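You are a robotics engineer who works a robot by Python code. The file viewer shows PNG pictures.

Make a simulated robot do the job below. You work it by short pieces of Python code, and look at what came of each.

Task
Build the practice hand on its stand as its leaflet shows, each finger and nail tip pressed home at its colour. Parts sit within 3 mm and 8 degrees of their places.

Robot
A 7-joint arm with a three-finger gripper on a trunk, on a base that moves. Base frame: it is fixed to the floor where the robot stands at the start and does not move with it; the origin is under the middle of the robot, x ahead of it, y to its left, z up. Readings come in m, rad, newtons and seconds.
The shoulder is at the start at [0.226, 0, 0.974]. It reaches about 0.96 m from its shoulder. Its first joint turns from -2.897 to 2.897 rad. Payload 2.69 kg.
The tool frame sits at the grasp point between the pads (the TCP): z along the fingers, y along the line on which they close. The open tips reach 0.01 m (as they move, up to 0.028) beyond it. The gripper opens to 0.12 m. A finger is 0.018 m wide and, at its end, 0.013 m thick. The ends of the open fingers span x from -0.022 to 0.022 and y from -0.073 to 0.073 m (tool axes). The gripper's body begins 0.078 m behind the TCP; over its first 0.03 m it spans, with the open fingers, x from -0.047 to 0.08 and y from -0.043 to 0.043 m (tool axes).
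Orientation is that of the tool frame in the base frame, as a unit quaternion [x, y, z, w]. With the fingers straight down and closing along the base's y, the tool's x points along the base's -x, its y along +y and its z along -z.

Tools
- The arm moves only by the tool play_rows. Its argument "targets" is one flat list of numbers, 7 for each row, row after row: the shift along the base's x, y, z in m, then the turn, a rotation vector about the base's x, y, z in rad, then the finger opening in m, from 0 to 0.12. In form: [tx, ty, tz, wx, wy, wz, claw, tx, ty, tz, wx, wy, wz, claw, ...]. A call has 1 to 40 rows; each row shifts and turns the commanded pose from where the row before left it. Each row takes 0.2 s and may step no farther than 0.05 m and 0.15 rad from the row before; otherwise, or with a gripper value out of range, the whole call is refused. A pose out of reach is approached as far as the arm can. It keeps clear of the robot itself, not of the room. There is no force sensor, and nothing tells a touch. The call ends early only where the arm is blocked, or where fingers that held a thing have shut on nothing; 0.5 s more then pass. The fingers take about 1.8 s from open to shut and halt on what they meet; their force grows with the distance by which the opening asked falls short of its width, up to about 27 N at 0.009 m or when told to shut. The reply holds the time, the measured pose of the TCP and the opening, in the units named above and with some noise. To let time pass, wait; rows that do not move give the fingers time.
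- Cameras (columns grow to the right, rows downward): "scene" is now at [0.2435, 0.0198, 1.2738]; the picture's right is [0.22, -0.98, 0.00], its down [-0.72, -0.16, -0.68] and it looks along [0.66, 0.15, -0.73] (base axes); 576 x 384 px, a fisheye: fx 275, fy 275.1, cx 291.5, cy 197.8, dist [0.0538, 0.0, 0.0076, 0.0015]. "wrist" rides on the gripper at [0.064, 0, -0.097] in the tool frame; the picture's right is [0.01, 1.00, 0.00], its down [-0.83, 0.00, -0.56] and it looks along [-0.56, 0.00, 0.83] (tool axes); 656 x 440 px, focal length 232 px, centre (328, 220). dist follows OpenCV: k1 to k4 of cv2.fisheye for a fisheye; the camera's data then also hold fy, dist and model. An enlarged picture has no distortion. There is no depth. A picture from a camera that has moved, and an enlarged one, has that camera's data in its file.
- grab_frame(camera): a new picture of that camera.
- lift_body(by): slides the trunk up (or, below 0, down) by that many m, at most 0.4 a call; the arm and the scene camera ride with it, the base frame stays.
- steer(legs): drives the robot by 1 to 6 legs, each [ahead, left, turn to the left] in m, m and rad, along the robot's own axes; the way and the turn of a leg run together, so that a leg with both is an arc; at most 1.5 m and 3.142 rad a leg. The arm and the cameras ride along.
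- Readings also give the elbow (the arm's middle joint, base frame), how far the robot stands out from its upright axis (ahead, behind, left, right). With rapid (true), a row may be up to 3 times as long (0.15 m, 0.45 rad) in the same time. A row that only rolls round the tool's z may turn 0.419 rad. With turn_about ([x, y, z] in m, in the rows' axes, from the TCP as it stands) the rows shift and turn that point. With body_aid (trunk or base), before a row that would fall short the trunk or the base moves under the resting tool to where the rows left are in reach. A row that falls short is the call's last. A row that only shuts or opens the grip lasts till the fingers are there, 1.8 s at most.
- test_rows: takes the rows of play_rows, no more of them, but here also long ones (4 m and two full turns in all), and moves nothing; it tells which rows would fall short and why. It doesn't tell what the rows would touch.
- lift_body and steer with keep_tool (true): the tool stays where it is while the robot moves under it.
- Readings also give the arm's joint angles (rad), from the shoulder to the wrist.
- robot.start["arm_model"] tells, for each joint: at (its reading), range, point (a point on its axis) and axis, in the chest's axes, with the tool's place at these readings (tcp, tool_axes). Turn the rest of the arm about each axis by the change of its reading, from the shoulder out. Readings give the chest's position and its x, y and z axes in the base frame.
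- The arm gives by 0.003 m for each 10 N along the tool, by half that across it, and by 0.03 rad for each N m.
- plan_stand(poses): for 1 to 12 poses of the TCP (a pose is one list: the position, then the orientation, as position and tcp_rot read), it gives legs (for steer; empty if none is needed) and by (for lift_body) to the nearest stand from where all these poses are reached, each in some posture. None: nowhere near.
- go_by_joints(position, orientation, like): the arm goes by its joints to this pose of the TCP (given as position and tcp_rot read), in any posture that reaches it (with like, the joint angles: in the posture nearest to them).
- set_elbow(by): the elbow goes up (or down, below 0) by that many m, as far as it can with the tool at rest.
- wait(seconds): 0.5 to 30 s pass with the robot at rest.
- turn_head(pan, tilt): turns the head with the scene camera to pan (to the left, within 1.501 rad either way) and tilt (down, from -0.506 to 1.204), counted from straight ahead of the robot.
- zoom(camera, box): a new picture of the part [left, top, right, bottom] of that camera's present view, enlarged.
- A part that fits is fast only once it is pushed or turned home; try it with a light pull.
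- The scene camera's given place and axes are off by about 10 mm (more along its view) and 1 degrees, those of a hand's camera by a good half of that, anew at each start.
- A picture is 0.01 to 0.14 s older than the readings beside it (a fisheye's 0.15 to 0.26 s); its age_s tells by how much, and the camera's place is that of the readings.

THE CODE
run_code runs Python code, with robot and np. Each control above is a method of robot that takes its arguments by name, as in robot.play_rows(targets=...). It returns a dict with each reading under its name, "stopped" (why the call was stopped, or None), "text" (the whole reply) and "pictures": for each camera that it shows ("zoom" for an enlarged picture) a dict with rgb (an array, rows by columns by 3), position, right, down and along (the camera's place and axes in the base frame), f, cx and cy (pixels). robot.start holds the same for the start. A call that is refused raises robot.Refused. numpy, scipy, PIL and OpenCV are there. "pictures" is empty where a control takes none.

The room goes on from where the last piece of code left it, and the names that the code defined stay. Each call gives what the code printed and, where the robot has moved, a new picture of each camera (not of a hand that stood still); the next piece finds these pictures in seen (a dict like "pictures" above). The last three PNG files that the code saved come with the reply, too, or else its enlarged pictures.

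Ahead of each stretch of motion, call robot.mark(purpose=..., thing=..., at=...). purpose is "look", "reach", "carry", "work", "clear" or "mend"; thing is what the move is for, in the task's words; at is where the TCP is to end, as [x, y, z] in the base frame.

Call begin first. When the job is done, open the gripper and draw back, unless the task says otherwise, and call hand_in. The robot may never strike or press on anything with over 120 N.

Request:
begin()

```text
The code runs in /workdir/runs/start0.
time: 0.0
position: [0.2546, 0.3345, 1.047]
tcp_rot: [0.0, 1.0, 0.0, 0.0]
finger_gap: 0.1201
joint angles: [-0.365, 1.957, -0.92, 1.972, -0.916, 1.95, -0.543]
elbow: [0.5188, 0.1381, 1.1288]
trunk travel left (down, up): [-0.551, 0.062]
robot x, y, heading: [-0.0013, 0.0026, 0.002]
stands out: [0.589, 0.306, 0.417, 0.306]
chest position: [0.1259, 0.0001, 0.9731]
chest axes: [[1.0, 0.0, 0.0], [0.0, 1.0, 0.0], [0.0, 0.0, 1.0]]
head pan, tilt: [0.222, 0.824]
at 0 s; pictures: scene, wrist
```

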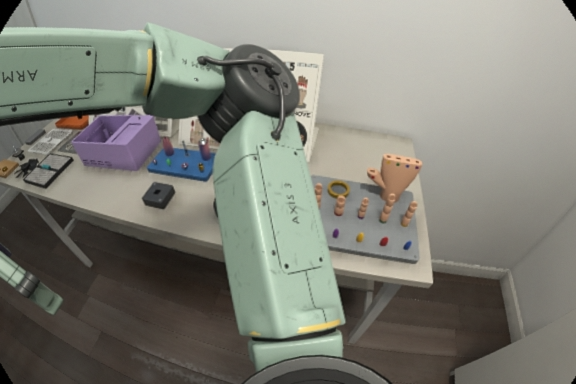

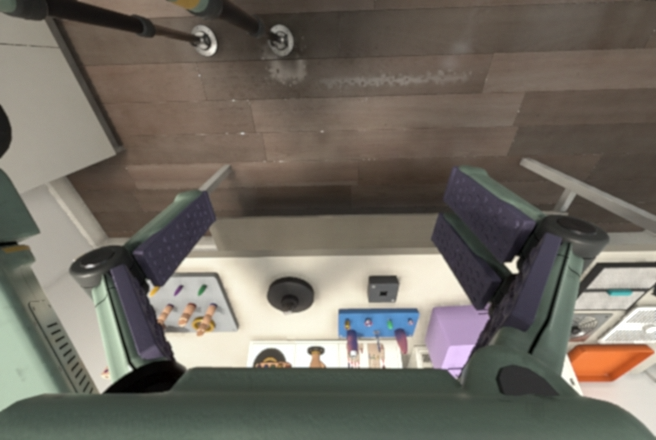

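```python
import numpy as np
from PIL import Image
print(robot.start.keys())
print(robot.start['text'])
print(robot.start['arm_model'])
for k,v in robot.start['pictures'].items():
    print(k,{a:b for a,b in v.items() if a!='rgb'})
z=robot.zoom(camera='scene',box=[300,140,440,270])
print({a:b for a,b in z['pictures']['zoom'].items() if a!='rgb'}, z['pictures']['zoom']['rgb'].shape)
z2=robot.zoom(camera='scene',box=[230,30,350,180])
z3=robot.zoom(camera='wrist',box=[140,250,440,400])
```

```text
dict_keys(['stopped', 'text', 'time', 'position', 'tcp_rot', 'finger_gap', 'joint angles', 'elbow', 'trunk travel left (down, up)', 'robot x, y, heading', 'stands out', 'chest position', 'chest axes', 'head pan, tilt', 'pictures', 'arm_model'])
time: 0.0
position: [0.2546, 0.3345, 1.047]
tcp_rot: [0.0, 1.0, 0.0, 0.0]
finger_gap: 0.1201
joint angles: [-0.365, 1.957, -0.92, 1.972, -0.916, 1.95, -0.543]
elbow: [0.5188, 0.1381, 1.1288]
trunk travel left (down, up): [-0.551, 0.062]
robot x, y, heading: [-0.0013, 0.0026, 0.002]
stands out: [0.589, 0.306, 0.417, 0.306]
chest position: [0.1259, 0.0001, 0.9731]
chest axes: [[1.0, 0.0, 0.0], [0.0, 1.0, 0.0], [0.0, 0.0, 1.0]]
head pan, tilt: [0.222, 0.824]
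{'at': [-0.36565, 1.95582, -0.91961, 1.9724, -0.9163, 1.94988, -0.54245], 'range': [[-2.86234, 2.86234], [-1.15192, 2.16421], [-2.56563, 2.56563], [0.03491, 2.56563], [-2.86234, 2.86234], [-2.00713, 2.00713], [-3.00197, 3.00197]], 'point': [[0.1, 0.0, 0.1], [0.1, 0.0, 0.0], [0.1935, 0.0358, 0.0406], [0.3941, 0.1426, 0.155], [0.3237, 0.2177, 0.2176], [0.1289, 0.335, 0.3083], [0.1288, 0.335, 0.2383]], 'axis': [[0.0, 0.0, -1.0], [0.3575, -0.9339, 0.0], [0.8655, 0.3313, 0.3756], [-0.0623, -0.6729, 0.7371], [-0.7957, 0.4793, 0.3703], [-0.5159, -0.8566, 0.0002], [-0.0003, 0.0, -1.0]], 'slides': [False, False, False, False, False, False, False], 'tcp': [0.1288, 0.335, 0.0729], 'tool_axes': [[-1.0, -0.0004, 0.0003], [-0.0004, 1.0, 0.0], [-0.0003, 0.0, -1.0]]}
scene {'position': array([0.2435, 0.0198, 1.2738]), 'right': array([ 0.2199, -0.9755,  0.    ]), 'down': array([-0.7156, -0.1613, -0.6796]), 'along': array([ 0.663 ,  0.1495, -0.7336]), 'f': 275.0, 'cx': 291.5, 'cy': 197.8, 'fy': 275.1, 'dist': array([0.0538, 0.    , 0.0076, 0.0015]), 'model': 'fisheye', 'age_s': 0.231}
wrist {'position': array([0.1903, 0.3344, 1.1447]), 'right': array([-0.0049,  1.    , -0.0011]), 'down': array([0.8318, 0.0048, 0.5551]), 'along': array([ 0.5551,  0.0019, -0.8318]), 'f': 232.2, 'cx': 328.0, 'cy': 220.0, 'age_s': 0.094}
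{'position': array([0.2435, 0.0198, 1.2738]), 'right': array([ 0.2199, -0.9755,  0.    ]), 'down': array([-0.7156, -0.1613, -0.6796]), 'along': array([ 0.663 ,  0.1495, -0.7336]), 'f': 1010.4, 'cx': -31.3, 'cy': 257.3, 'age_s': 0.231} (576, 576, 3)
at 0 s; pictures: 002_zoom.png, 003_zoom.png, 004_zoom.png
```

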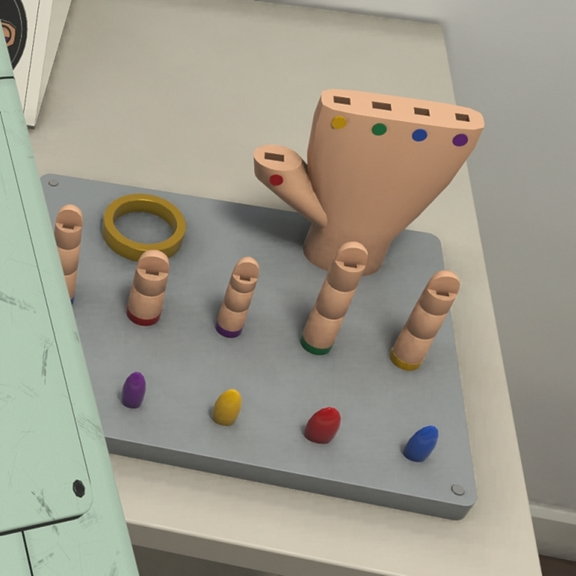

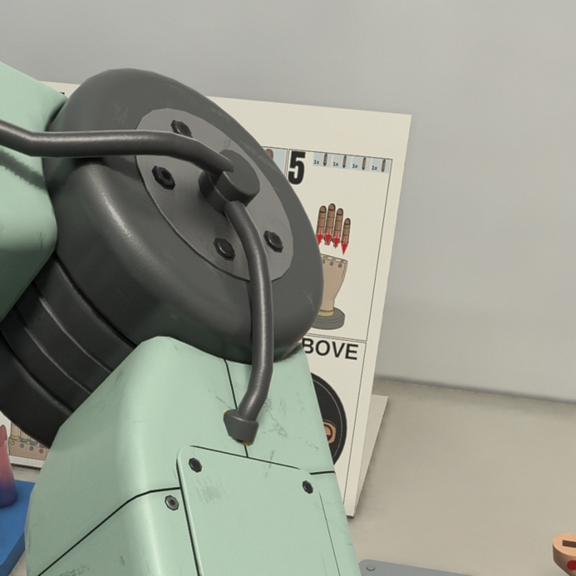

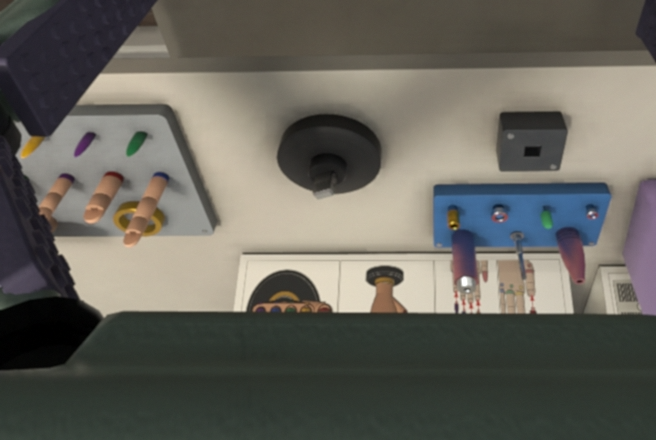

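```python
import cv2
from scipy.spatial.transform import Rotation as Rot
np.set_printoptions(precision=4,suppress=True,linewidth=160)
def ray(p,u,v):
    if p.get('model')=='fisheye':
        K=np.array([[p['f'],0,p['cx']],[0,p['fy'],p['cy']],[0,0,1]])
        x,y=cv2.fisheye.undistortPoints(np.array([[[u,v]]],float),K,np.array(p['dist'],float))[0,0]
    else:
        x=(u-p['cx'])/p['f']; y=(v-p['cy'])/p['f']
    d=np.array(p['along'])+x*np.array(p['right'])+y*np.array(p['down'])
    return np.array(p['position']),d/np.linalg.norm(d)
def proj(p,X):
    X=np.atleast_2d(X)-p['position']
    c=np.stack([X@p['right'],X@p['down'],X@p['along']],1)
    if p.get('model')=='fisheye':
        K=np.array([[p['f'],0,p['cx']],[0,p['fy'],p['cy']],[0,0,1]])
        return cv2.fisheye.distortPoints((c[:,:2]/c[:,2:])[None],K,np.array(p['dist'],float))[0]
    return c[:,:2]/c[:,2:]*p['f']+[p['cx'],p['cy']]
def tri(*rs):
    A=np.zeros((3,3));b=np.zeros(3)
    for o,d in rs:
        M=np.eye(3)-np.outer(d,d);A+=M;b+=M@o
    X=np.linalg.solve(A,b)
    return X,[float(np.linalg.norm(np.cross(X-o,d))) for o,d in rs]
def onz(p,u,v,z):
    o,d=ray(p,u,v);return o+d*(z-o[2])/d[2]
S0=z['pictures']['zoom'];W0=z3['pictures']['zoom']
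print('purple nail base',tri(ray(S0,133,404),ray(W0,91,136)))
print('red fing base',tri(ray(S0,143,315),ray(W0,114,177)))
print('purple fing base',tri(ray(S0,229,328),ray(W0,66,179)))
print('ring',tri(ray(S0,144,224),ray(W0,138,220)))
def zoom(c,box): return robot.zoom(camera=c,box=[int(round(b)) for b in box])['pictures']['zoom']
a=zoom('wrist',[240,320,420,400])
b=zoom('wrist',[250,265,340,325])
c=zoom('scene',[130,100,230,215])
```

```text
purple nail base (array([0.599 , 0.0041, 0.79  ]), [0.008621531218562822, 0.00862153121856271])
red fing base (array([0.668 , 0.0055, 0.7887]), [0.00831196633806604, 0.008311966338065909])
purple fing base (array([ 0.6688, -0.0473,  0.7902]), [0.009014851979062722, 0.009014851979062759])
ring (array([0.7421, 0.0131, 0.794 ]), [0.007497756701391201, 0.0074977567013913135])
at 0 s; pictures: 005_zoom.png, 006_zoom.png, 007_zoom.png
```

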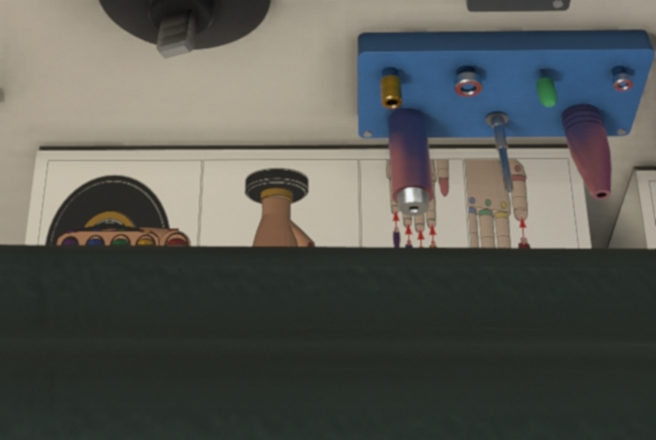

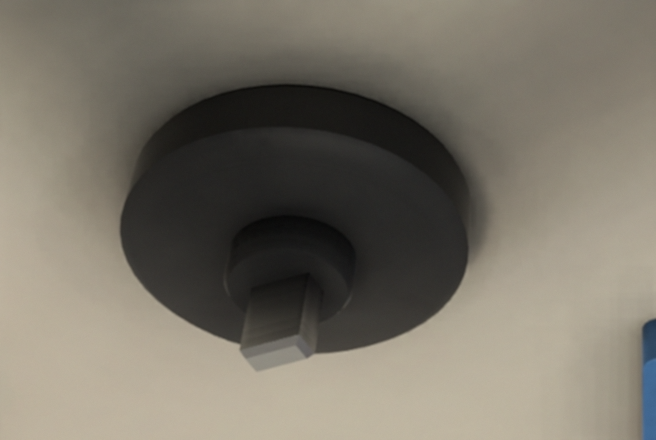

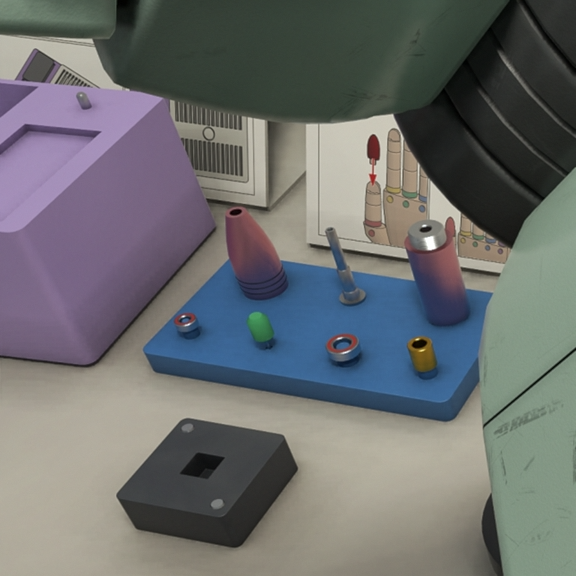

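```python
AM=robot.start['arm_model']
q0=np.array(AM['at']);PT=np.array(AM['point']);AX=np.array(AM['axis']);AX/=np.linalg.norm(AX,axis=1)[:,None]
RNG=np.array(AM['range'])
def fk(q,chest=np.array([0.1259,0,0.9731])):
    R=np.eye(3);t=np.zeros(3);pts=[]
    for i in range(7):
        pts.append(R@PT[i]+t+chest)
        Ri=Rot.from_rotvec(AX[i]*(q[i]-q0[i])).as_matrix()
        ti=PT[i]-Ri@PT[i]
        t=R@ti+t;R=R@Ri
    return R@np.array(AM['tcp'])+t+chest,R@np.array(AM['tool_axes']).T,np.array(pts)
print(fk(q0))
A1=zoom('scene',[362,148,426,212])
A2=zoom('scene',[370,185,426,255])
A3=zoom('scene',[312,175,376,245])
for n,(u,v) in dict(fr=(143,318),fp=(229,330),fg=(316,346),fy=(406,362),np_=(133,404),ny=(226,420),nr=(320,437),nb=(417,455),ring=(144,224),palm=(343,252),c1=(53,182),c2=(457,489)).items():
    print(n,onz(S0,u,v,0.78))
```

```text
(array([0.2547, 0.335 , 1.046 ]), array([[-1.    , -0.0004, -0.0003],
       [-0.0004,  1.    ,  0.    ],
       [ 0.0003,  0.    , -1.    ]]), array([[0.2259, 0.    , 1.0731],
       [0.2259, 0.    , 0.9731],
       [0.3194, 0.0358, 1.0137],
       [0.52  , 0.1426, 1.1281],
       [0.4496, 0.2177, 1.1907],
       [0.2548, 0.335 , 1.2814],
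       [0.2547, 0.335 , 1.2114]]))
fr [0.663  0.0016 0.78  ]
fp [ 0.6651 -0.0518  0.78  ]
fg [ 0.6642 -0.1047  0.78  ]
fy [ 0.6636 -0.1579  0.78  ]
np_ [0.5964 0.0005 0.78  ]
ny [ 0.5972 -0.0534  0.78  ]
nr [ 0.5973 -0.1064  0.78  ]
nb [ 0.5971 -0.1596  0.78  ]
ring [0.7467 0.0098 0.78  ]
palm [ 0.7496 -0.1229  0.78  ]
c1 [0.7747 0.0777 0.78  ]
c2 [ 0.5795 -0.1795  0.78  ]
at 0 s; pictures: 008_zoom.png, 009_zoom.png, 010_zoom.png
```

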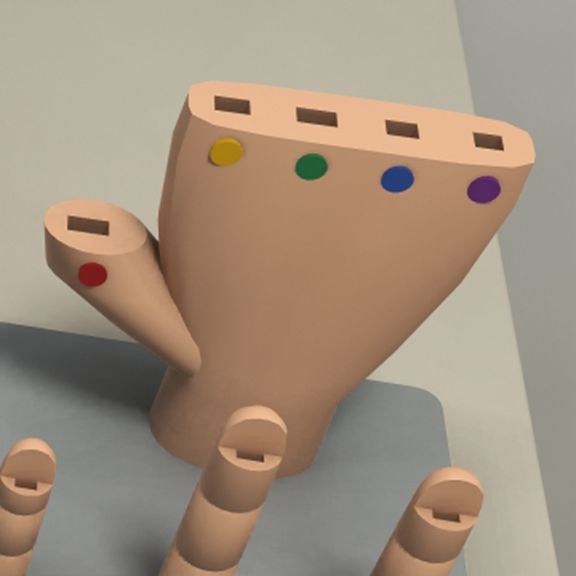

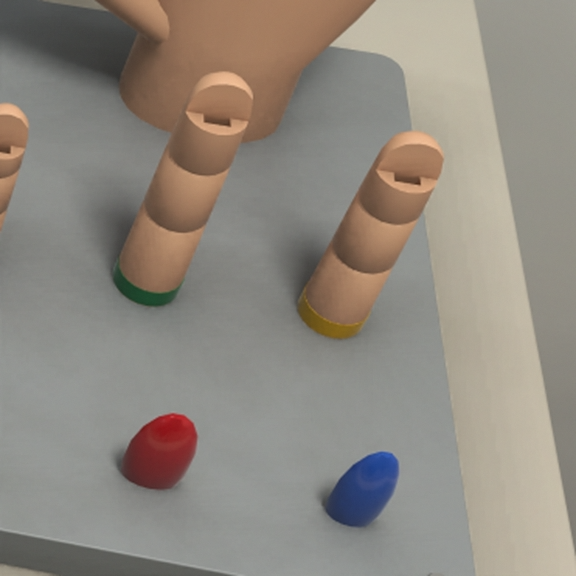

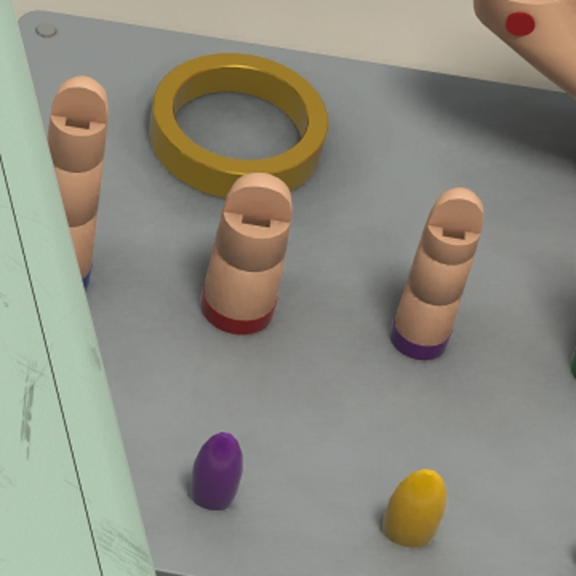

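```python
G1=zoom('wrist',[400,150,640,340])
G2=zoom('wrist',[60,170,260,320])
G3=zoom('scene',[0,240,80,320])
```

```text
at 0 s; pictures: 011_zoom.png, 012_zoom.png, 013_zoom.png
```

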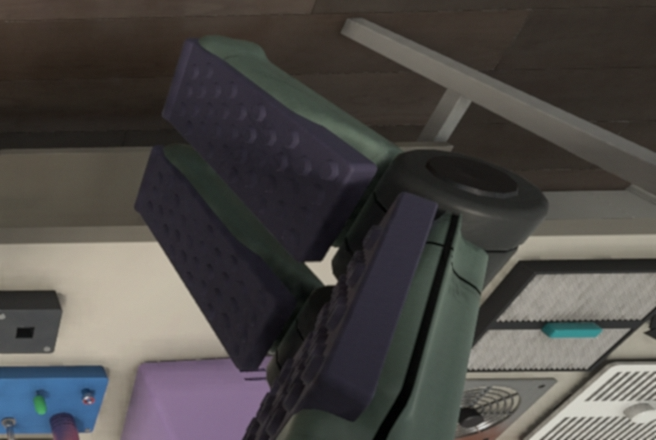

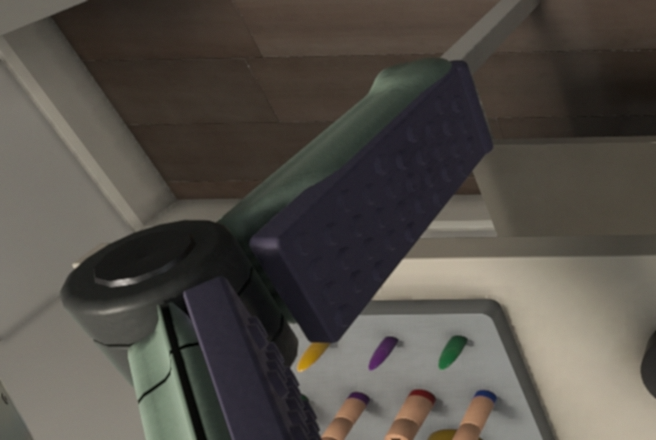

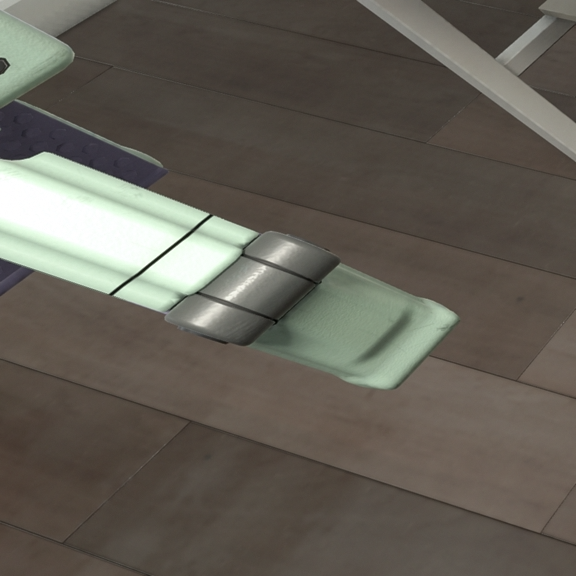

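```python
st=robot.start
P0=np.array(st['position']);R0=Rot.from_quat(st['tcp_rot']).as_matrix()
def ony_tool(p,u,v,y,P,R):
    o,d=ray(p,u,v);o=R.T@(o-P);d=R.T@d
    return o+d*(y-o[1])/d[1]
for uv in [(187,42),(163,116),(365,178),(306,259),(152,148),(136,207),(272,305),(238,368)]:
    print(uv,ony_tool(G1,*uv,0.06,P0,R0))
for uv in [(466,64),(492,146),(272,250),(333,338)]:
    print(uv,ony_tool(G2,*uv,-0.06,P0,R0))
print('stand',onz(W0,329,158,0.78),onz(W0,278,155,0.78),onz(W0,381,157,0.78))
print('leaflet',onz(W0,243,254,0.765),onz(W0,560,254,0.765))
r=robot.test_rows(targets=[0.38,-0.30,0.0,0,0,-1.57,0.08])
print(r['text'])
print(r.keys())
r=robot.test_rows(targets=[0.38,-0.30,0.0,0,0,0,0.08])
print(r['text'])
r=robot.test_rows(targets=[0.38,-0.30,0.0,0,0,1.57,0.08])
print(r['text'])
```

```text
(187, 42) [0.0236 0.06   0.0085]
(163, 116) [0.0061 0.06   0.0087]
(365, 178) [ 0.0247  0.06   -0.0415]
(306, 259) [ 0.0092  0.06   -0.0401]
(152, 148) [-0.0026  0.06    0.009 ]
(136, 207) [-0.0192  0.06    0.0078]
(272, 305) [-0.0019  0.06   -0.039 ]
(238, 368) [-0.0176  0.06   -0.0394]
(466, 64) [ 0.0116 -0.06    0.0059]
(492, 146) [-0.005  -0.06    0.0059]
(272, 250) [ 0.0132 -0.06   -0.042 ]
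(333, 338) [-0.0023 -0.06   -0.041 ]
stand [0.6574 0.2454 0.78  ] [0.6526 0.1896 0.78  ] [0.6553 0.3031 0.78  ]
leaflet [0.8812 0.1061 0.765 ] [0.8782 0.5421 0.765 ]
every row is in reach
dict_keys(['stopped', 'text', 'every row is in reach', 'pictures'])
every row is in reach
would fall short: row 1 (row 1: joint 6, 7 at its end (1 is at the shoulder); short by 0.091 m and 0.297 rad; another posture of the arm reaches the last pose; with body_aid the robot looks for a place from which the rows are in reach)
at 0 s; pictures: scene, wrist
```

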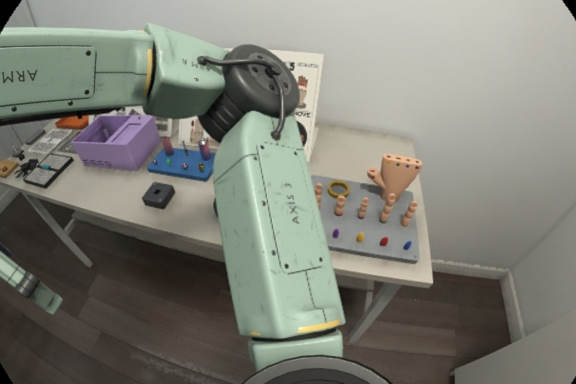

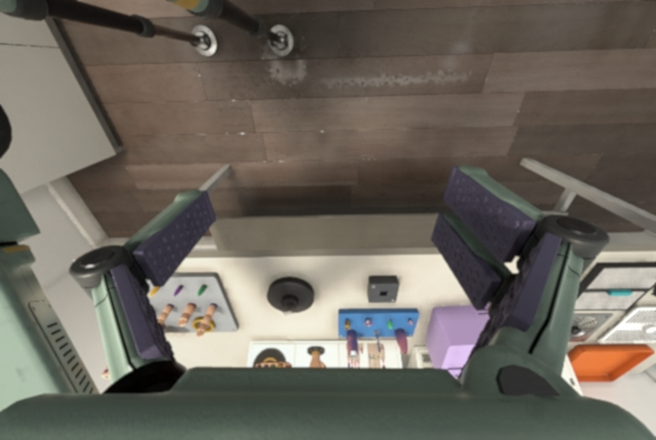

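```python
from scipy.interpolate import CubicSpline, PchipInterpolator
from scipy.spatial.transform import Slerp
RD=Rot.from_quat([0,1,0,0])
def Ryaw(deg): return Rot.from_euler('z',deg,degrees=True)*RD
CMD=dict(p=np.array(st['position']),R=Rot.from_quat(st['tcp_rot']),g=0.12)
LOG=[]
def show(r):
    Rm=Rot.from_quat(r['tcp_rot'])
    print('t',r['time'],'stopped',r['stopped'],'pos',np.array(r['position']),'err mm',(np.array(r['position'])-CMD['p'])*1000,'rot err deg',np.degrees((Rm*CMD['R'].inv()).as_rotvec()),'gap',r['finger_gap'])
    print('  q',r['joint angles'],'elbow',r['elbow'],'chest',r['chest position'])
def rows_from(ps,Rs,gs):
    rows=[];p=CMD['p'];R=CMD['R']
    for pi,Ri,gi in zip(ps,Rs,gs):
        rows.append(list(pi-p)+list((Ri*R.inv()).as_rotvec())+[float(gi)]);p=pi;R=Ri
    return rows
def play(ps,Rs,gs,test=False):
    rows=rows_from(ps,Rs,gs)
    flat=[float(x) for r in rows for x in r]
    if test:
        r=robot.test_rows(targets=flat);print(len(rows),'rows;',r['text']);return r
    r=robot.play_rows(targets=flat)
    CMD['p']=np.array(ps[-1]);CMD['R']=Rs[-1];CMD['g']=gs[-1]
    LOG.append((dict(CMD),r));show(r)
    if r['stopped']: print(r['text'])
    return r
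def path(wps,vmax=0.04,wmax=0.13,blend=0.03,ease=2.0):
    """wps: list of (p,R,g); corners rounded; eased speed. returns samples"""
    P=[CMD['p']];Rr=[CMD['R']];G=[CMD['g']]
    for p,R,g in wps:
        P.append(np.array(p,float));Rr.append(Rr[-1] if R is None else R);G.append(G[-1] if g is None else g)
    P=np.array(P);G=np.array(G)
    L=np.array([max(np.linalg.norm(P[i+1]-P[i]),(Rr[i+1]*Rr[i].inv()).magnitude()*vmax/wmax,1e-5) for i in range(len(P)-1)])
    s=np.r_[0,np.cumsum(L)]
    rv=np.array([(R*Rr[0].inv()).as_rotvec() for R in Rr])
    Y=np.c_[P,rv,G]
    def ev(x):
        for i in range(1,len(s)-1):
            b=min(blend,L[i-1]/2,L[i]/2)
            if abs(x-s[i])<b:
                a=Y[i]+(Y[i-1]-Y[i])*b/L[i-1];c=Y[i]+(Y[i+1]-Y[i])*b/L[i];t=(x-s[i]+b)/(2*b)
                return (1-t)**2*a+2*t*(1-t)*Y[i]+t*t*c
        return np.array([np.interp(x,s,Y[:,k]) for k in range(7)])
    n=1
    while True:
        k=np.arange(n)+0.5
        w=np.minimum(1,np.minimum(k,n-k)/ease)
        if w.sum()*vmax>=s[-1]: break
        n+=1
    xs=np.cumsum(w)/w.sum()*s[-1]
    E=[ev(x) for x in xs];E[-1]=Y[-1]
    return [e[:3] for e in E],[Rot.from_rotvec(e[3:6])*Rr[0] for e in E],[float(np.clip(e[6],0,0.12)) for e in E]
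def go(wps,test=False,**k): return play(*path(wps,**k),test=test)
robot.mark(purpose='reach',thing='parts on the tray, reading the leaflet on the way',at=[0.54,0.21,1.01])
r1=go([([0.54,0.21,1.01],Ryaw(-35),0.10)])
```

```text
t 2.5 stopped None pos [0.5393 0.2108 1.0098] err mm [-0.7  0.8 -0.2] rot err deg [ 0.1092 -0.0344 -0.0224] gap 0.1002
  q [0.48, 1.922, -1.044, 1.943, -1.026, 1.89, -0.881] elbow [0.5349, -0.1223, 1.1125] chest [0.1259, 0.0001, 0.9731]
at 2 s; pictures: scene, wrist
```

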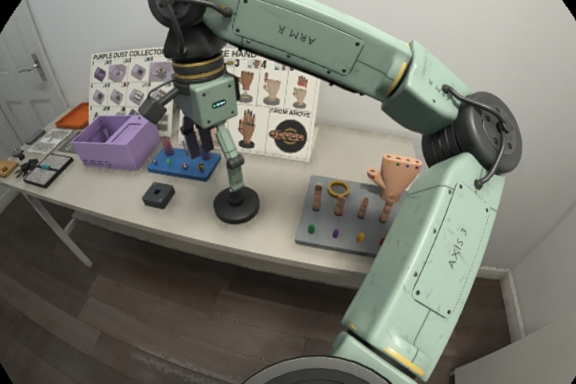

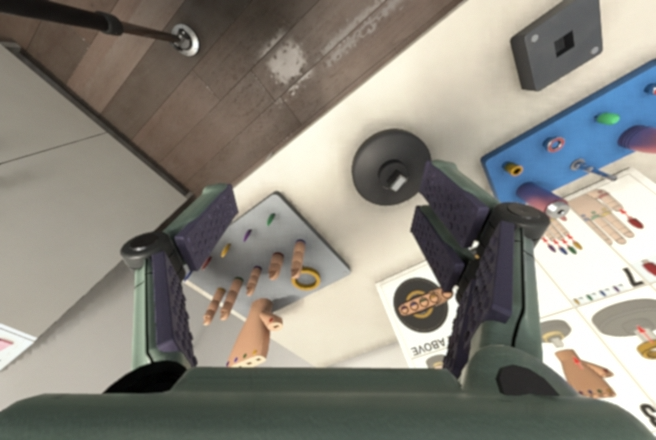

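```python
import pickle
PICS={}
def meas(n=1):
    rs=[robot.grab_frame(camera='wrist') for i in range(n)]
    return rs
g=robot.grab_frame(camera='wrist');print(g.keys(),g['text'])
def zs(name,c,box):
    r=robot.zoom(camera=c,box=[int(round(b)) for b in box]);p=r['pictures']['zoom']
    p['cam']=c;p['cmd']=(CMD['p'].copy(),CMD['R']);p['meas']=(np.array(LOG[-1][1]['position']),Rot.from_quat(LOG[-1][1]['tcp_rot']))
    PICS[name]=p;return p
zs('w1_stand','wrist',[335,130,445,204]);zs('w1_tray','wrist',[160,185,430,366]);zs('w1_blk','wrist',[490,0,640,100]);zs('w1_tray2','wrist',[220,190,380,297])
zs('s1_tray','scene',[290,150,400,260])
zs('s1_stand','scene',[205,170,269,234])
zs('s1_l1','scene',[232,52,322,162]);zs('w1_l2','wrist',[500,160,656,400])
for k,p in PICS.items(): print(k,p['position'],p['along'],p['f'],p['cx'],p['cy'],p['rgb'].shape)
```

```text
dict_keys(['stopped', 'text', 'taken', 'pictures']) taken
w1_stand [0.4852 0.2478 1.1071] [ 0.4545 -0.316  -0.8328] 1380.9 -40.6 535.1 (440, 656, 3)
w1_tray [0.4852 0.2478 1.1071] [ 0.4545 -0.316  -0.8328] 564.3 408.2 85.2 (440, 656, 3)
w1_blk [0.4852 0.2478 1.1071] [ 0.4545 -0.316  -0.8328] 1015.7 -708.5 962.1 (440, 656, 3)
w1_tray2 [0.4852 0.2478 1.1071] [ 0.4545 -0.316  -0.8328] 952.2 442.8 123.7 (440, 656, 3)
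s1_tray [0.2435 0.0197 1.2738] [ 0.6629  0.1495 -0.7336] 1357.1 7.1 249.3 (576, 576, 3)
s1_stand [0.2435 0.0197 1.2738] [ 0.6629  0.1495 -0.7336] 2148.7 725.1 253.7 (576, 576, 3)
s1_l1 [0.2435 0.0197 1.2738] [ 0.6629  0.1495 -0.7336] 1271.5 362.5 742.2 (576, 576, 3)
w1_l2 [0.4852 0.2478 1.1071] [ 0.4545 -0.316  -0.8328] 425.8 54.7 110.0 (440, 656, 3)
at 2 s; pictures: 026_zoom.png, 027_zoom.png, 028_zoom.png
```

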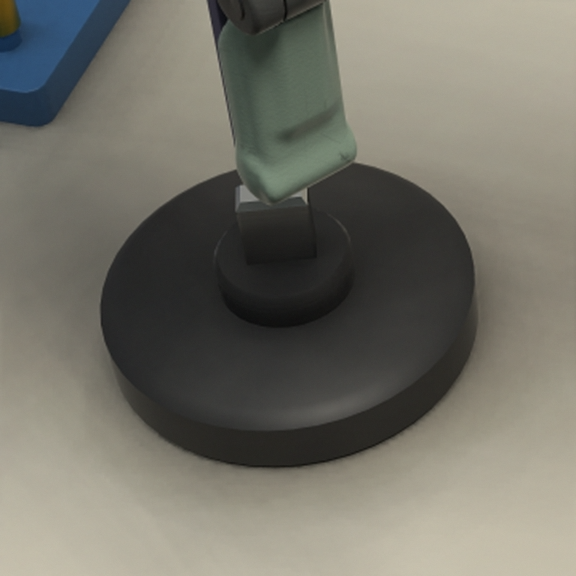

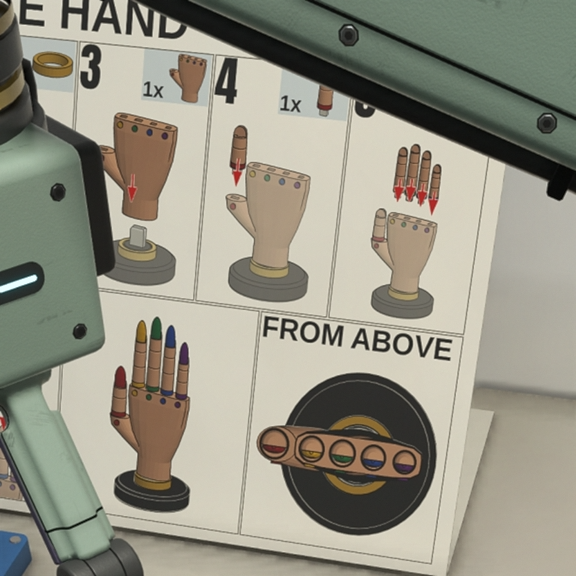

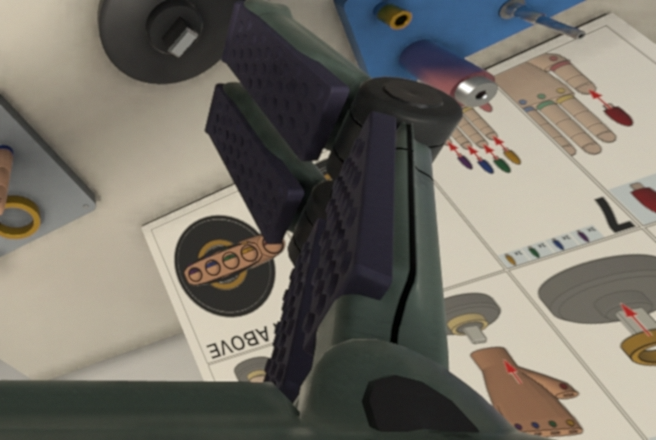

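```python
def sv(name,fn=None,scale=1,box=None):
    im=Image.fromarray(PICS[name]['rgb'].astype(np.uint8))
    if box: im=im.crop(box)
    if scale!=1: im=im.resize((int(im.width*scale),int(im.height*scale)),Image.BICUBIC)
    im.save(fn or name+'.png')
sv('w1_stand');sv('w1_tray2');sv('s1_tray')
```

```text
at 2 s; pictures: w1_stand.png, w1_tray2.png, s1_tray.png
```

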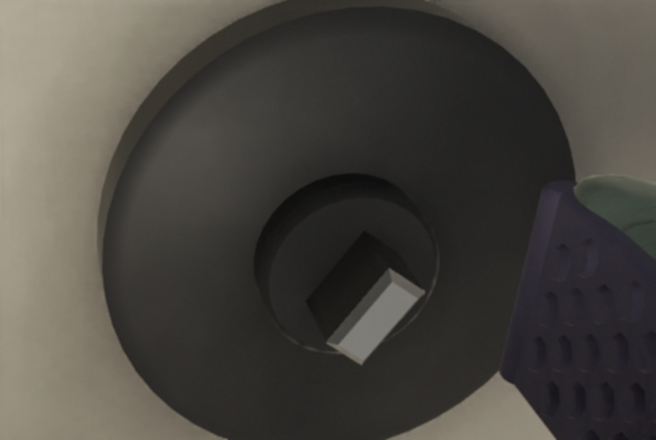

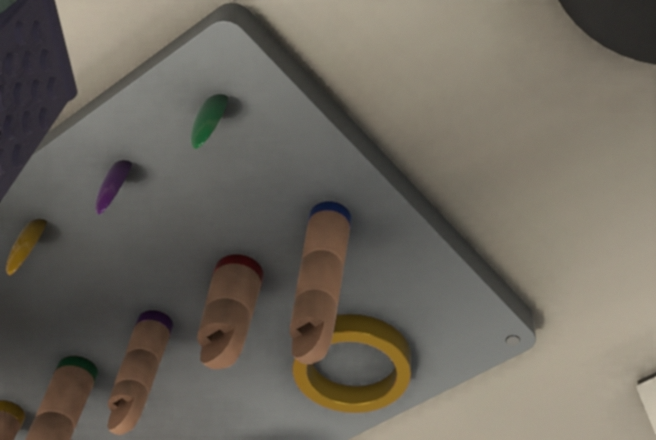

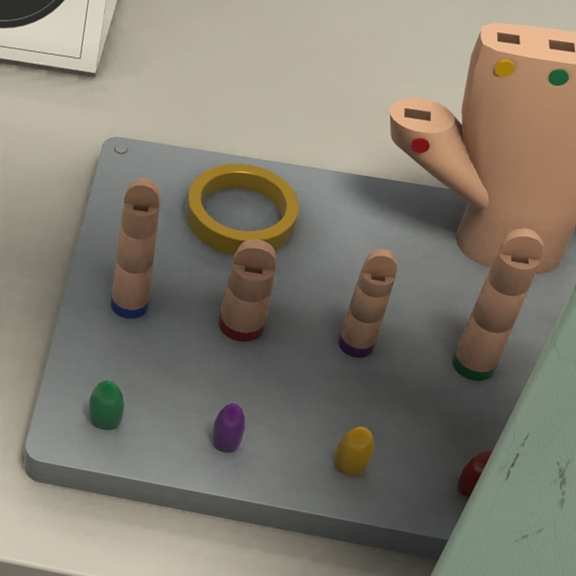

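```python
print(tri(ray(PICS['w1_tray2'],351,371),ray(PICS['s1_tray'],243,203)))
print(tri(ray(PICS['w1_tray2'],351,371),ray(W0,138,221)))
print(tri(ray(PICS['w1_tray2'],512,340),ray(PICS['s1_tray'],121,149)))
robot.mark(purpose='reach',thing='wrist ring',at=[0.705,0.045,0.965])
r=go([([0.705,0.045,0.965],Ryaw(-82),0.085)])
```

```text
(array([0.7488, 0.0088, 0.7853]), [0.004576784288624237, 0.004576784288624456])
(array([0.7368, 0.0222, 0.8066]), [0.00047186647599146395, 0.00047186647599160847])
(array([0.7877, 0.0777, 0.7728]), [0.004071732036727156, 0.0040717320367270665])
t 4.7 stopped None pos [0.7052 0.0443 0.9655] err mm [ 0.2 -0.7  0.5] rot err deg [-0.0978  0.2368  0.1885] gap 0.086
  q [0.801, 1.871, -1.248, 1.682, -1.22, 1.847, -0.733] elbow [0.4898, -0.2187, 1.0928] chest [0.1259, -0.0, 0.9736]
at 5 s; pictures: scene, wrist
```

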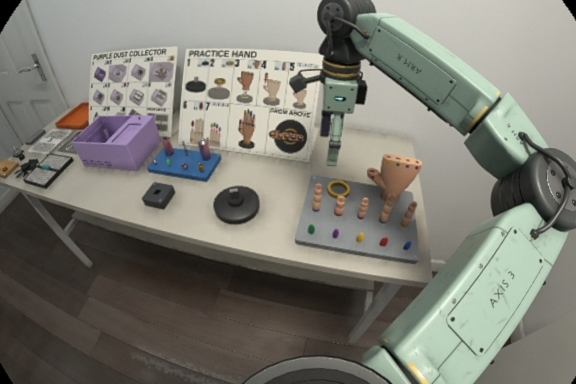

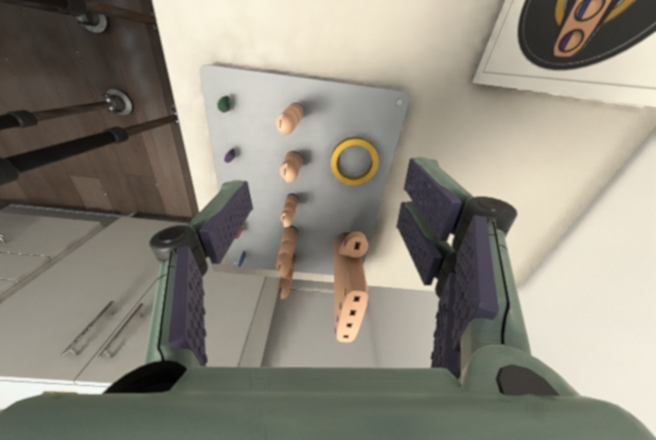

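```python
zs('w2_palm','wrist',[260,222,446,347]);zs('w2_ring','wrist',[270,85,430,192]);zs('w2_fing','wrist',[195,85,345,186]);zs('w2_fing2','wrist',[190,185,370,306])
zs('s2_stand','scene',[205,170,269,234]);zs('s2_tray','scene',[290,140,425,275])
zs('s2_l1','scene',[180,42,260,110]);zs('s2_l2','scene',[175,92,255,160]);zs('s2_l3','scene',[245,48,325,160]);
```

```text
at 5 s; pictures: 037_zoom.png, 038_zoom.png, 039_zoom.png
```

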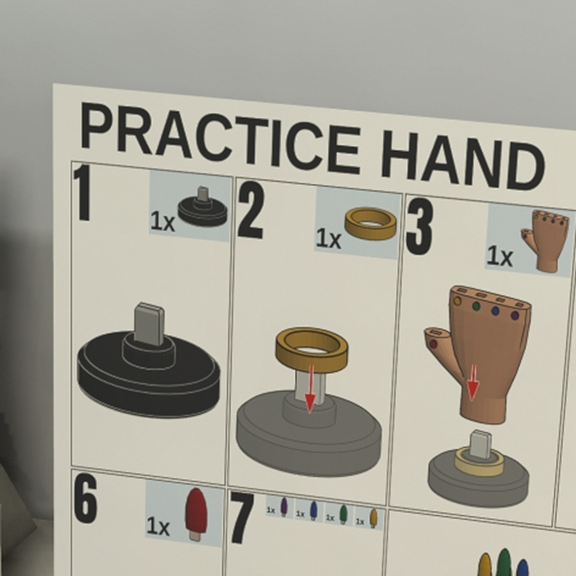

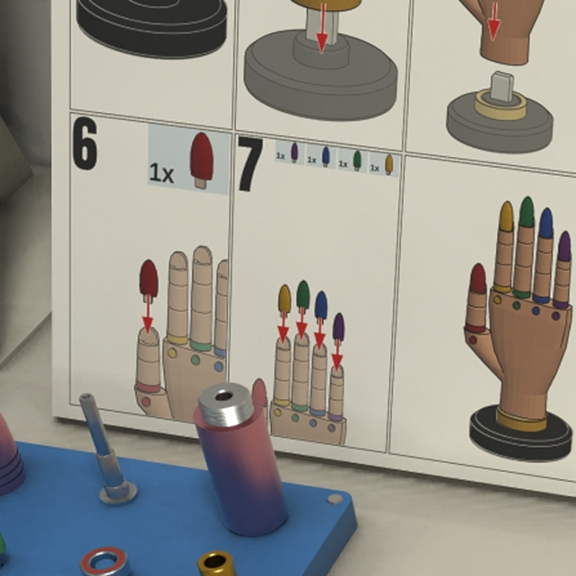

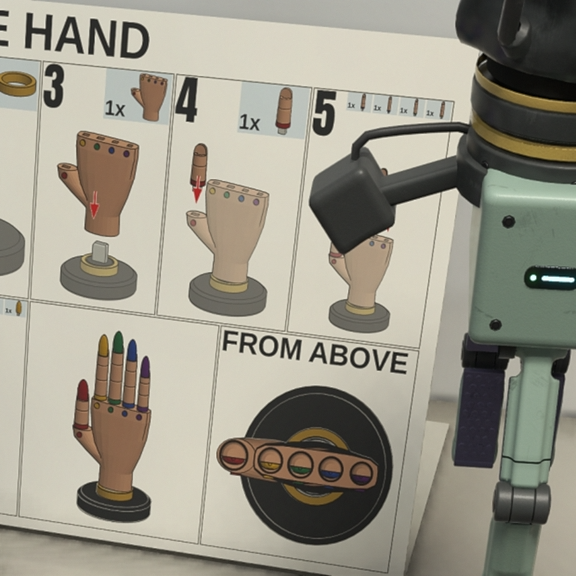

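```python
sv('w2_palm');sv('w2_ring');sv('w2_fing')
```

```text
at 5 s; pictures: w2_palm.png, w2_ring.png, w2_fing.png
```

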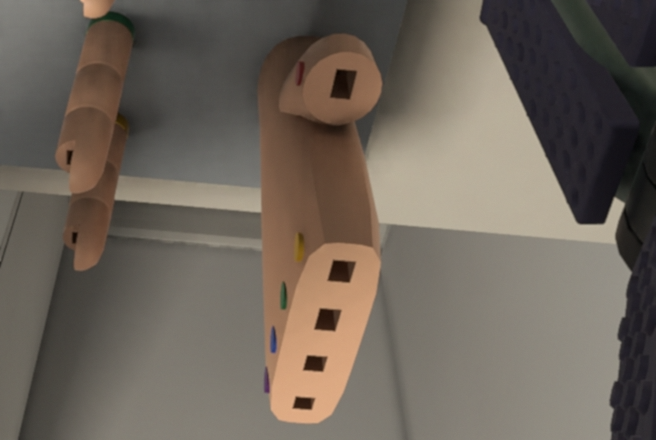

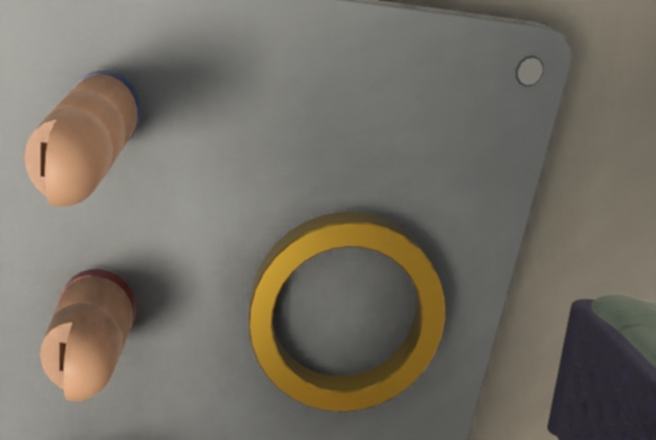

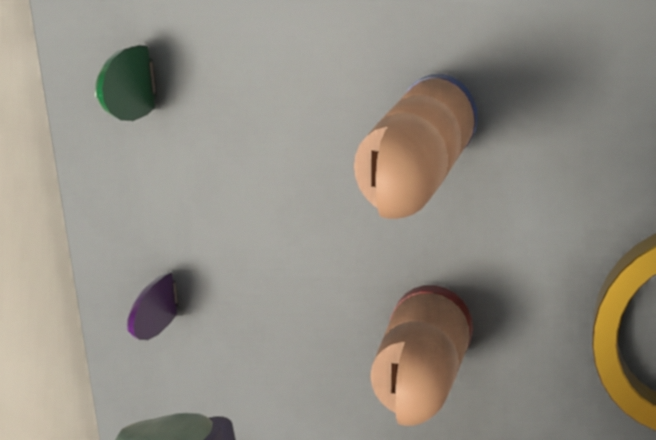

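```python
for n,p,c in [('s0_tray',S0,'scene'),('w0_tray',W0,'wrist'),('w0_blk',a,'wrist'),('w0_stand',b,'wrist'),('s0_blk',c,'scene'),('s0_palm',A1,'scene'),('s0_f1',A2,'scene'),('s0_f2',A3,'scene'),('w0_g1',G1,'wrist'),('w0_g2',G2,'wrist')]:
    p['cam']=c;p['cmd']=(P0.copy(),RD);p['meas']=(P0.copy(),RD);PICS[n]=p
def camR(p):
    M=np.stack([p['right'],p['down'],p['along']],1);U,_,Vt=np.linalg.svd(M);return U@Vt
for n in ['w0_tray','w1_tray','w2_ring','w2_palm']:
    p=PICS[n]
    for key in ['cmd','meas']:
        P,R=p[key];Rm=R.as_matrix()
        print(n,key,Rm.T@(p['position']-P),np.degrees(Rot.from_matrix(Rm.T@camR(p)).as_rotvec()))
for c_,r in LOG:
    P,Rm,_=fk(np.array(r['joint angles']),np.array(r['chest position']))
    print(P,c_['p'],np.degrees((Rot.from_matrix(Rm)*c_['R'].inv()).as_rotvec()),r['robot x, y, heading'])
    p=r['pictures']['wrist'];print(p['position'],p['along'],p['right'])
print(PICS['w2_ring']['position'],PICS['w2_ring']['along'],PICS['w2_ring']['right'])
sv('w1_tray',scale=2);sv('s2_stand',scale=1.5);sv('w2_fing2',scale=1.5)
```

```text
w0_tray cmd [ 0.0643 -0.0001 -0.0977] [-26.4112 -26.375   86.8655]
w0_tray meas [ 0.0643 -0.0001 -0.0977] [-26.4112 -26.375   86.8655]
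w1_tray cmd [ 0.0666 -0.0005 -0.0971] [-26.363  -26.2713  87.0051]
w1_tray meas [ 0.0656 -0.0006 -0.0973] [-26.3083 -26.3726  86.946 ]
w2_ring cmd [ 0.0635  0.0002 -0.0964] [-26.3005 -26.4948  86.6889]
w2_ring meas [ 0.0641 -0.0001 -0.096 ] [-26.4127 -26.3165  86.9535]
w2_palm cmd [ 0.0635  0.0002 -0.0964] [-26.3005 -26.4948  86.6889]
w2_palm meas [ 0.0641 -0.0001 -0.096 ] [-26.4127 -26.3165  86.9535]
[0.5384 0.2113 1.0089] [0.54 0.21 1.01] [ 0.0553 -0.0176 -0.0653] [-0.0013, 0.0026, 0.002]
Traceback (most recent call last):
  File "code12", line 13, in <module>
    p=r['pictures']['wrist'];print(p['position'],p['along'],p['right'])
      ~~~~~~~~~~~~~^^^^^^^^^
KeyError: 'wrist'
at 5 s; pictures: none, as the robot has not moved
```

```python
for i in range(4):
    p=robot.grab_frame(camera='wrist')['pictures']['wrist'];print(p['position'],p['along'],p['right'],p['age_s'])
print(seen['wrist']['position'],seen['wrist']['along'])
print(PICS['w2_ring']['position'],PICS['w2_ring']['along'],PICS['w2_ring']['right'])
print(LOG[-1][1]['text'])
for c_,r in LOG:
    P,Rm,_=fk(np.array(r['joint angles']),np.array(r['chest position']))
    print(P,c_['p'],np.degrees((Rot.from_matrix(Rm)*c_['R'].inv()).as_rotvec()),r['robot x, y, heading'])
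sv('w1_tray',scale=2);sv('s2_stand',scale=1.5);sv('w2_fing2',scale=1.5)
```

```text
[0.6964 0.1079 1.0614] [ 0.0776 -0.5499 -0.8316] [ 0.9892  0.1462 -0.0044] 0.086
[0.6964 0.1079 1.0614] [ 0.0776 -0.5499 -0.8316] [ 0.9892  0.1462 -0.0044] 0.086
[0.6964 0.1079 1.0614] [ 0.0776 -0.5499 -0.8316] [ 0.9892  0.1462 -0.0044] 0.086
[0.6964 0.1079 1.0614] [ 0.0776 -0.5499 -0.8316] [ 0.9892  0.1462 -0.0044] 0.086
[0.6964 0.1079 1.0614] [ 0.0776 -0.5499 -0.8316]
[0.6964 0.1079 1.0614] [ 0.0776 -0.5499 -0.8316] [ 0.9892  0.1462 -0.0044]
time: 4.7
position: [0.7052, 0.0443, 0.9655]
tcp_rot: [0.655, 0.756, -0.002, -0.001]
finger_gap: 0.086
joint angles: [0.801, 1.871, -1.248, 1.682, -1.22, 1.847, -0.733]
elbow: [0.4898, -0.2187, 1.0928]
joints allow a turn about the tool's z of: [3.84, -2.269]
trunk travel left (down, up): [-0.551, 0.062]
robot x, y, heading: [-0.0013, 0.0026, 0.002]
stands out: [0.772, 0.306, 0.306, 0.306]
chest position: [0.1259, -0.0, 0.9736]
chest axes: [[1.0, 0.0, 0.0], [0.0, 1.0, 0.0001], [0.0, -0.0001, 1.0]]
head pan, tilt: [0.222, 0.824]
[0.5384 0.2113 1.0089] [0.54 0.21 1.01] [ 0.0553 -0.0176 -0.0653] [-0.0013, 0.0026, 0.002]
[0.7051 0.0447 0.9636] [0.705 0.045 0.965] [-0.0956  0.3159  0.0936] [-0.0013, 0.0026, 0.002]
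at 5 s; pictures: w1_tray.png, s2_stand.png, w2_fing2.png
```

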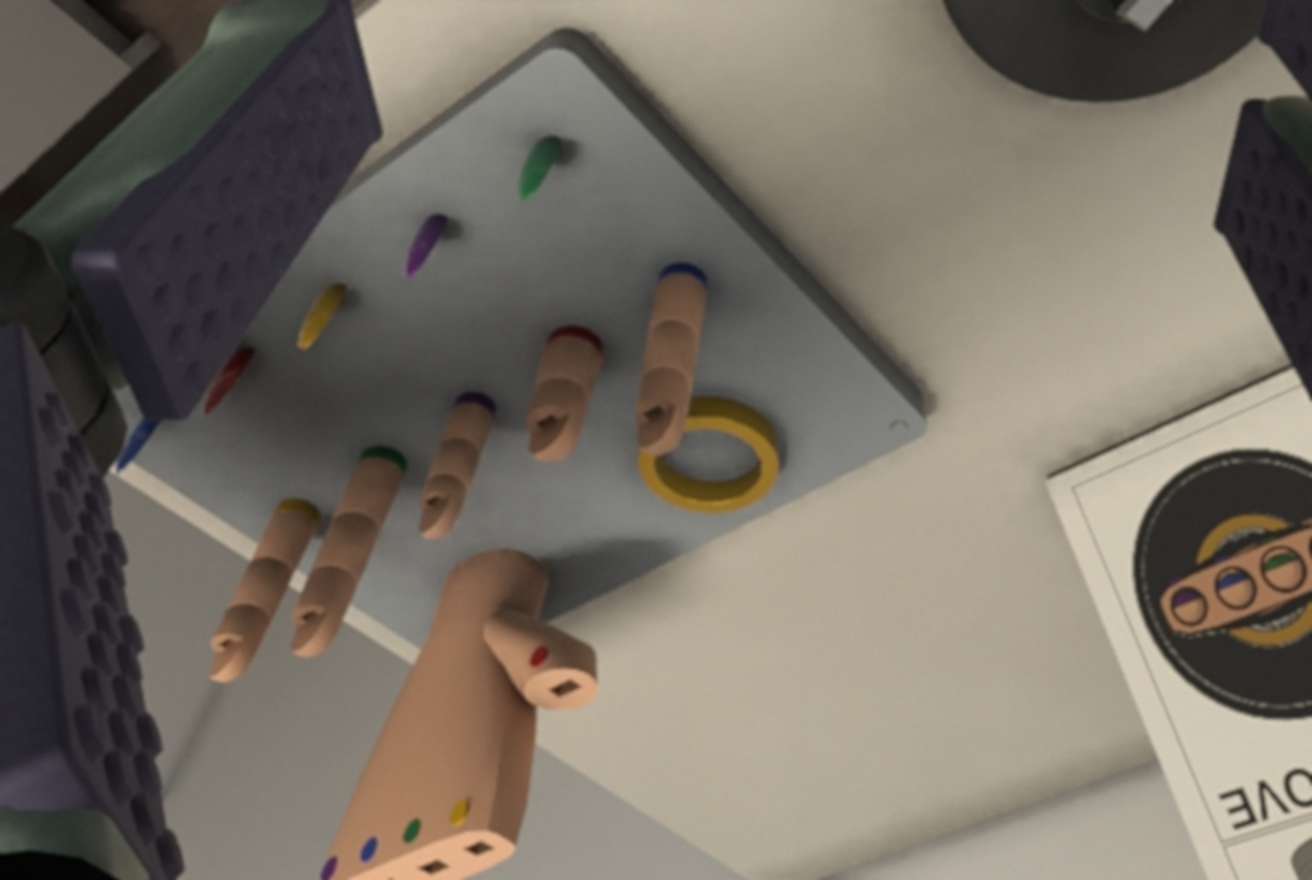

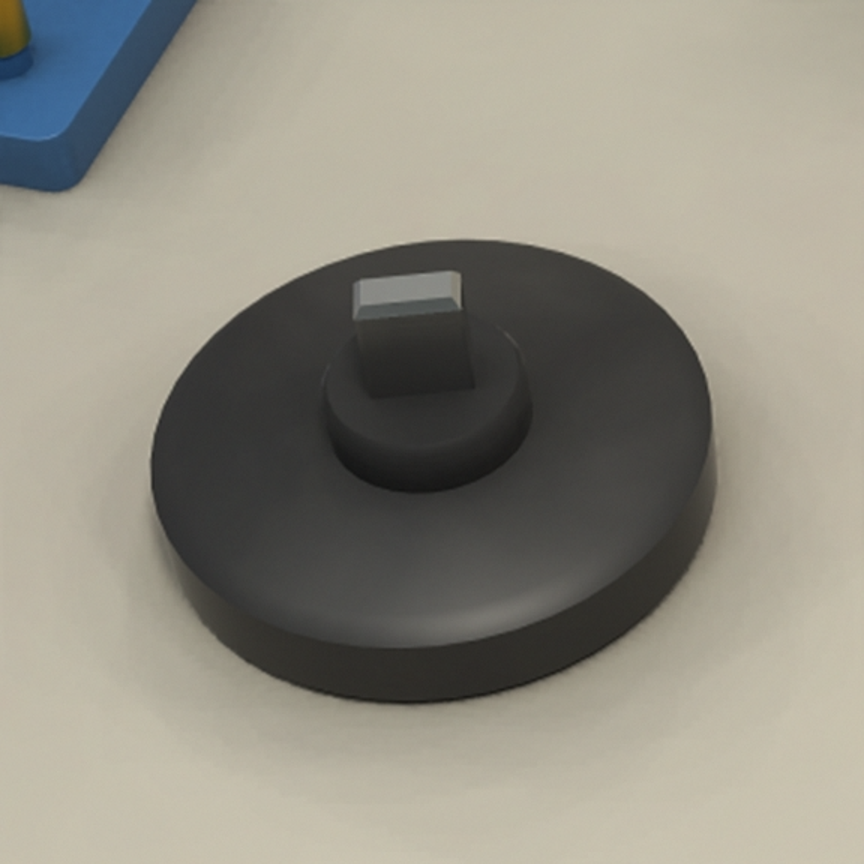

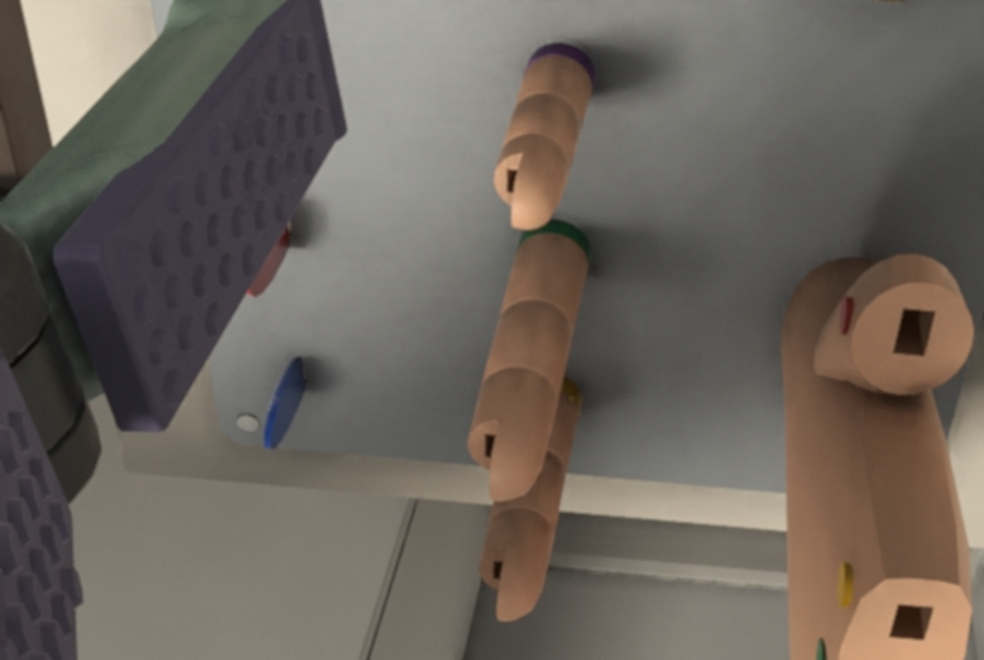

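```python
from PIL import ImageDraw
def montage(items,fn='m.png',half=20,sc=6,cols=5,gain=1.0):
    n=len(items);rows=(n+cols-1)//cols;W=2*half*sc
    M=Image.new('RGB',(cols*W,rows*W))
    for i,(lab,name,u,v) in enumerate(items):
        A=np.array([[1/sc,0,u-half+0.5/sc],[0,1/sc,v-half+0.5/sc]])
        im=cv2.warpAffine(PICS[name]['rgb'].astype(np.uint8),A,(W,W),flags=cv2.INTER_CUBIC|cv2.WARP_INVERSE_MAP)
        im=Image.fromarray(np.clip(im*gain,0,255).astype(np.uint8));d=ImageDraw.Draw(im)
        d.line([W/2-6,W/2,W/2+6,W/2],fill=(0,255,255));d.line([W/2,W/2-6,W/2,W/2+6],fill=(0,255,255));d.text((2,2),f'{lab} {name} {u:.1f},{v:.1f}',fill=(255,255,0))
        M.paste(im,((i%cols)*W,(i//cols)*W))
    M.save(fn)
def darkblob(name,u,v,half=28,frac=0.72):
    im=PICS[name]['rgb'].astype(float)[:,:,0];u=int(u);v=int(v)
    x0=max(0,u-half);y0=max(0,v-half);sub=im[y0:v+half+1,x0:u+half+1]
    sub=cv2.resize(sub,None,fx=4,fy=4,interpolation=cv2.INTER_CUBIC)
    th=np.percentile(sub,85)*frac
    n,lab=cv2.connectedComponents((sub<th).astype(np.uint8));k=lab[(v-y0)*4+2,(u-x0)*4+2]
    ys,xs=np.nonzero(lab==k)
    return (xs.mean()+0.5)/4-0.5+x0,(ys.mean()+0.5)/4-0.5+y0
OBS=[]
for lab,name,u,v in [('kr','s0_palm',88,226),('ky','s0_palm',232,105),('kg','s0_palm',316,117),('kb','s0_palm',402,129),('kp','s0_palm',488,141),
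  ('kr','w2_palm',343,84),('ky','w2_palm',342,271),('kg','w2_palm',327,320),('kb','w2_palm',315,363),('kp','w2_palm',304,403)]:
    OBS.append((lab,name)+darkblob(name,u,v))
for lab,name,u,v in [('kr','w1_tray',283,344),('ky','w1_tray',239,424),('kg','w1_tray',216,433)]:
    OBS.append((lab,name)+darkblob(name,u,v,half=12))
OBS+=[('sc1','s0_f2',46,30),('sc1','w1_tray2',512.3,340.3),('sc1','w2_ring',529.3,70.7),('sc1','w0_tray',205,231),
('sc2','s0_tray',457.5,489),('sc2','w2_fing2',164.5,281.8),
('peg','s2_stand',270.7,191.5),('peg','w1_stand',376.5,321),('peg','w0_stand',276,358),
('b1','s0_blk',187,427.5),('b2','s0_blk',217,503.5),('b2','w0_tray',510,135.5),('b1','w0_tray',559,167),('b2','w1_blk',197,167),('b1','w1_blk',457,222)]
montage(OBS,half=22,sc=5,cols=6)
```

```text
at 5 s; pictures: m.png
```

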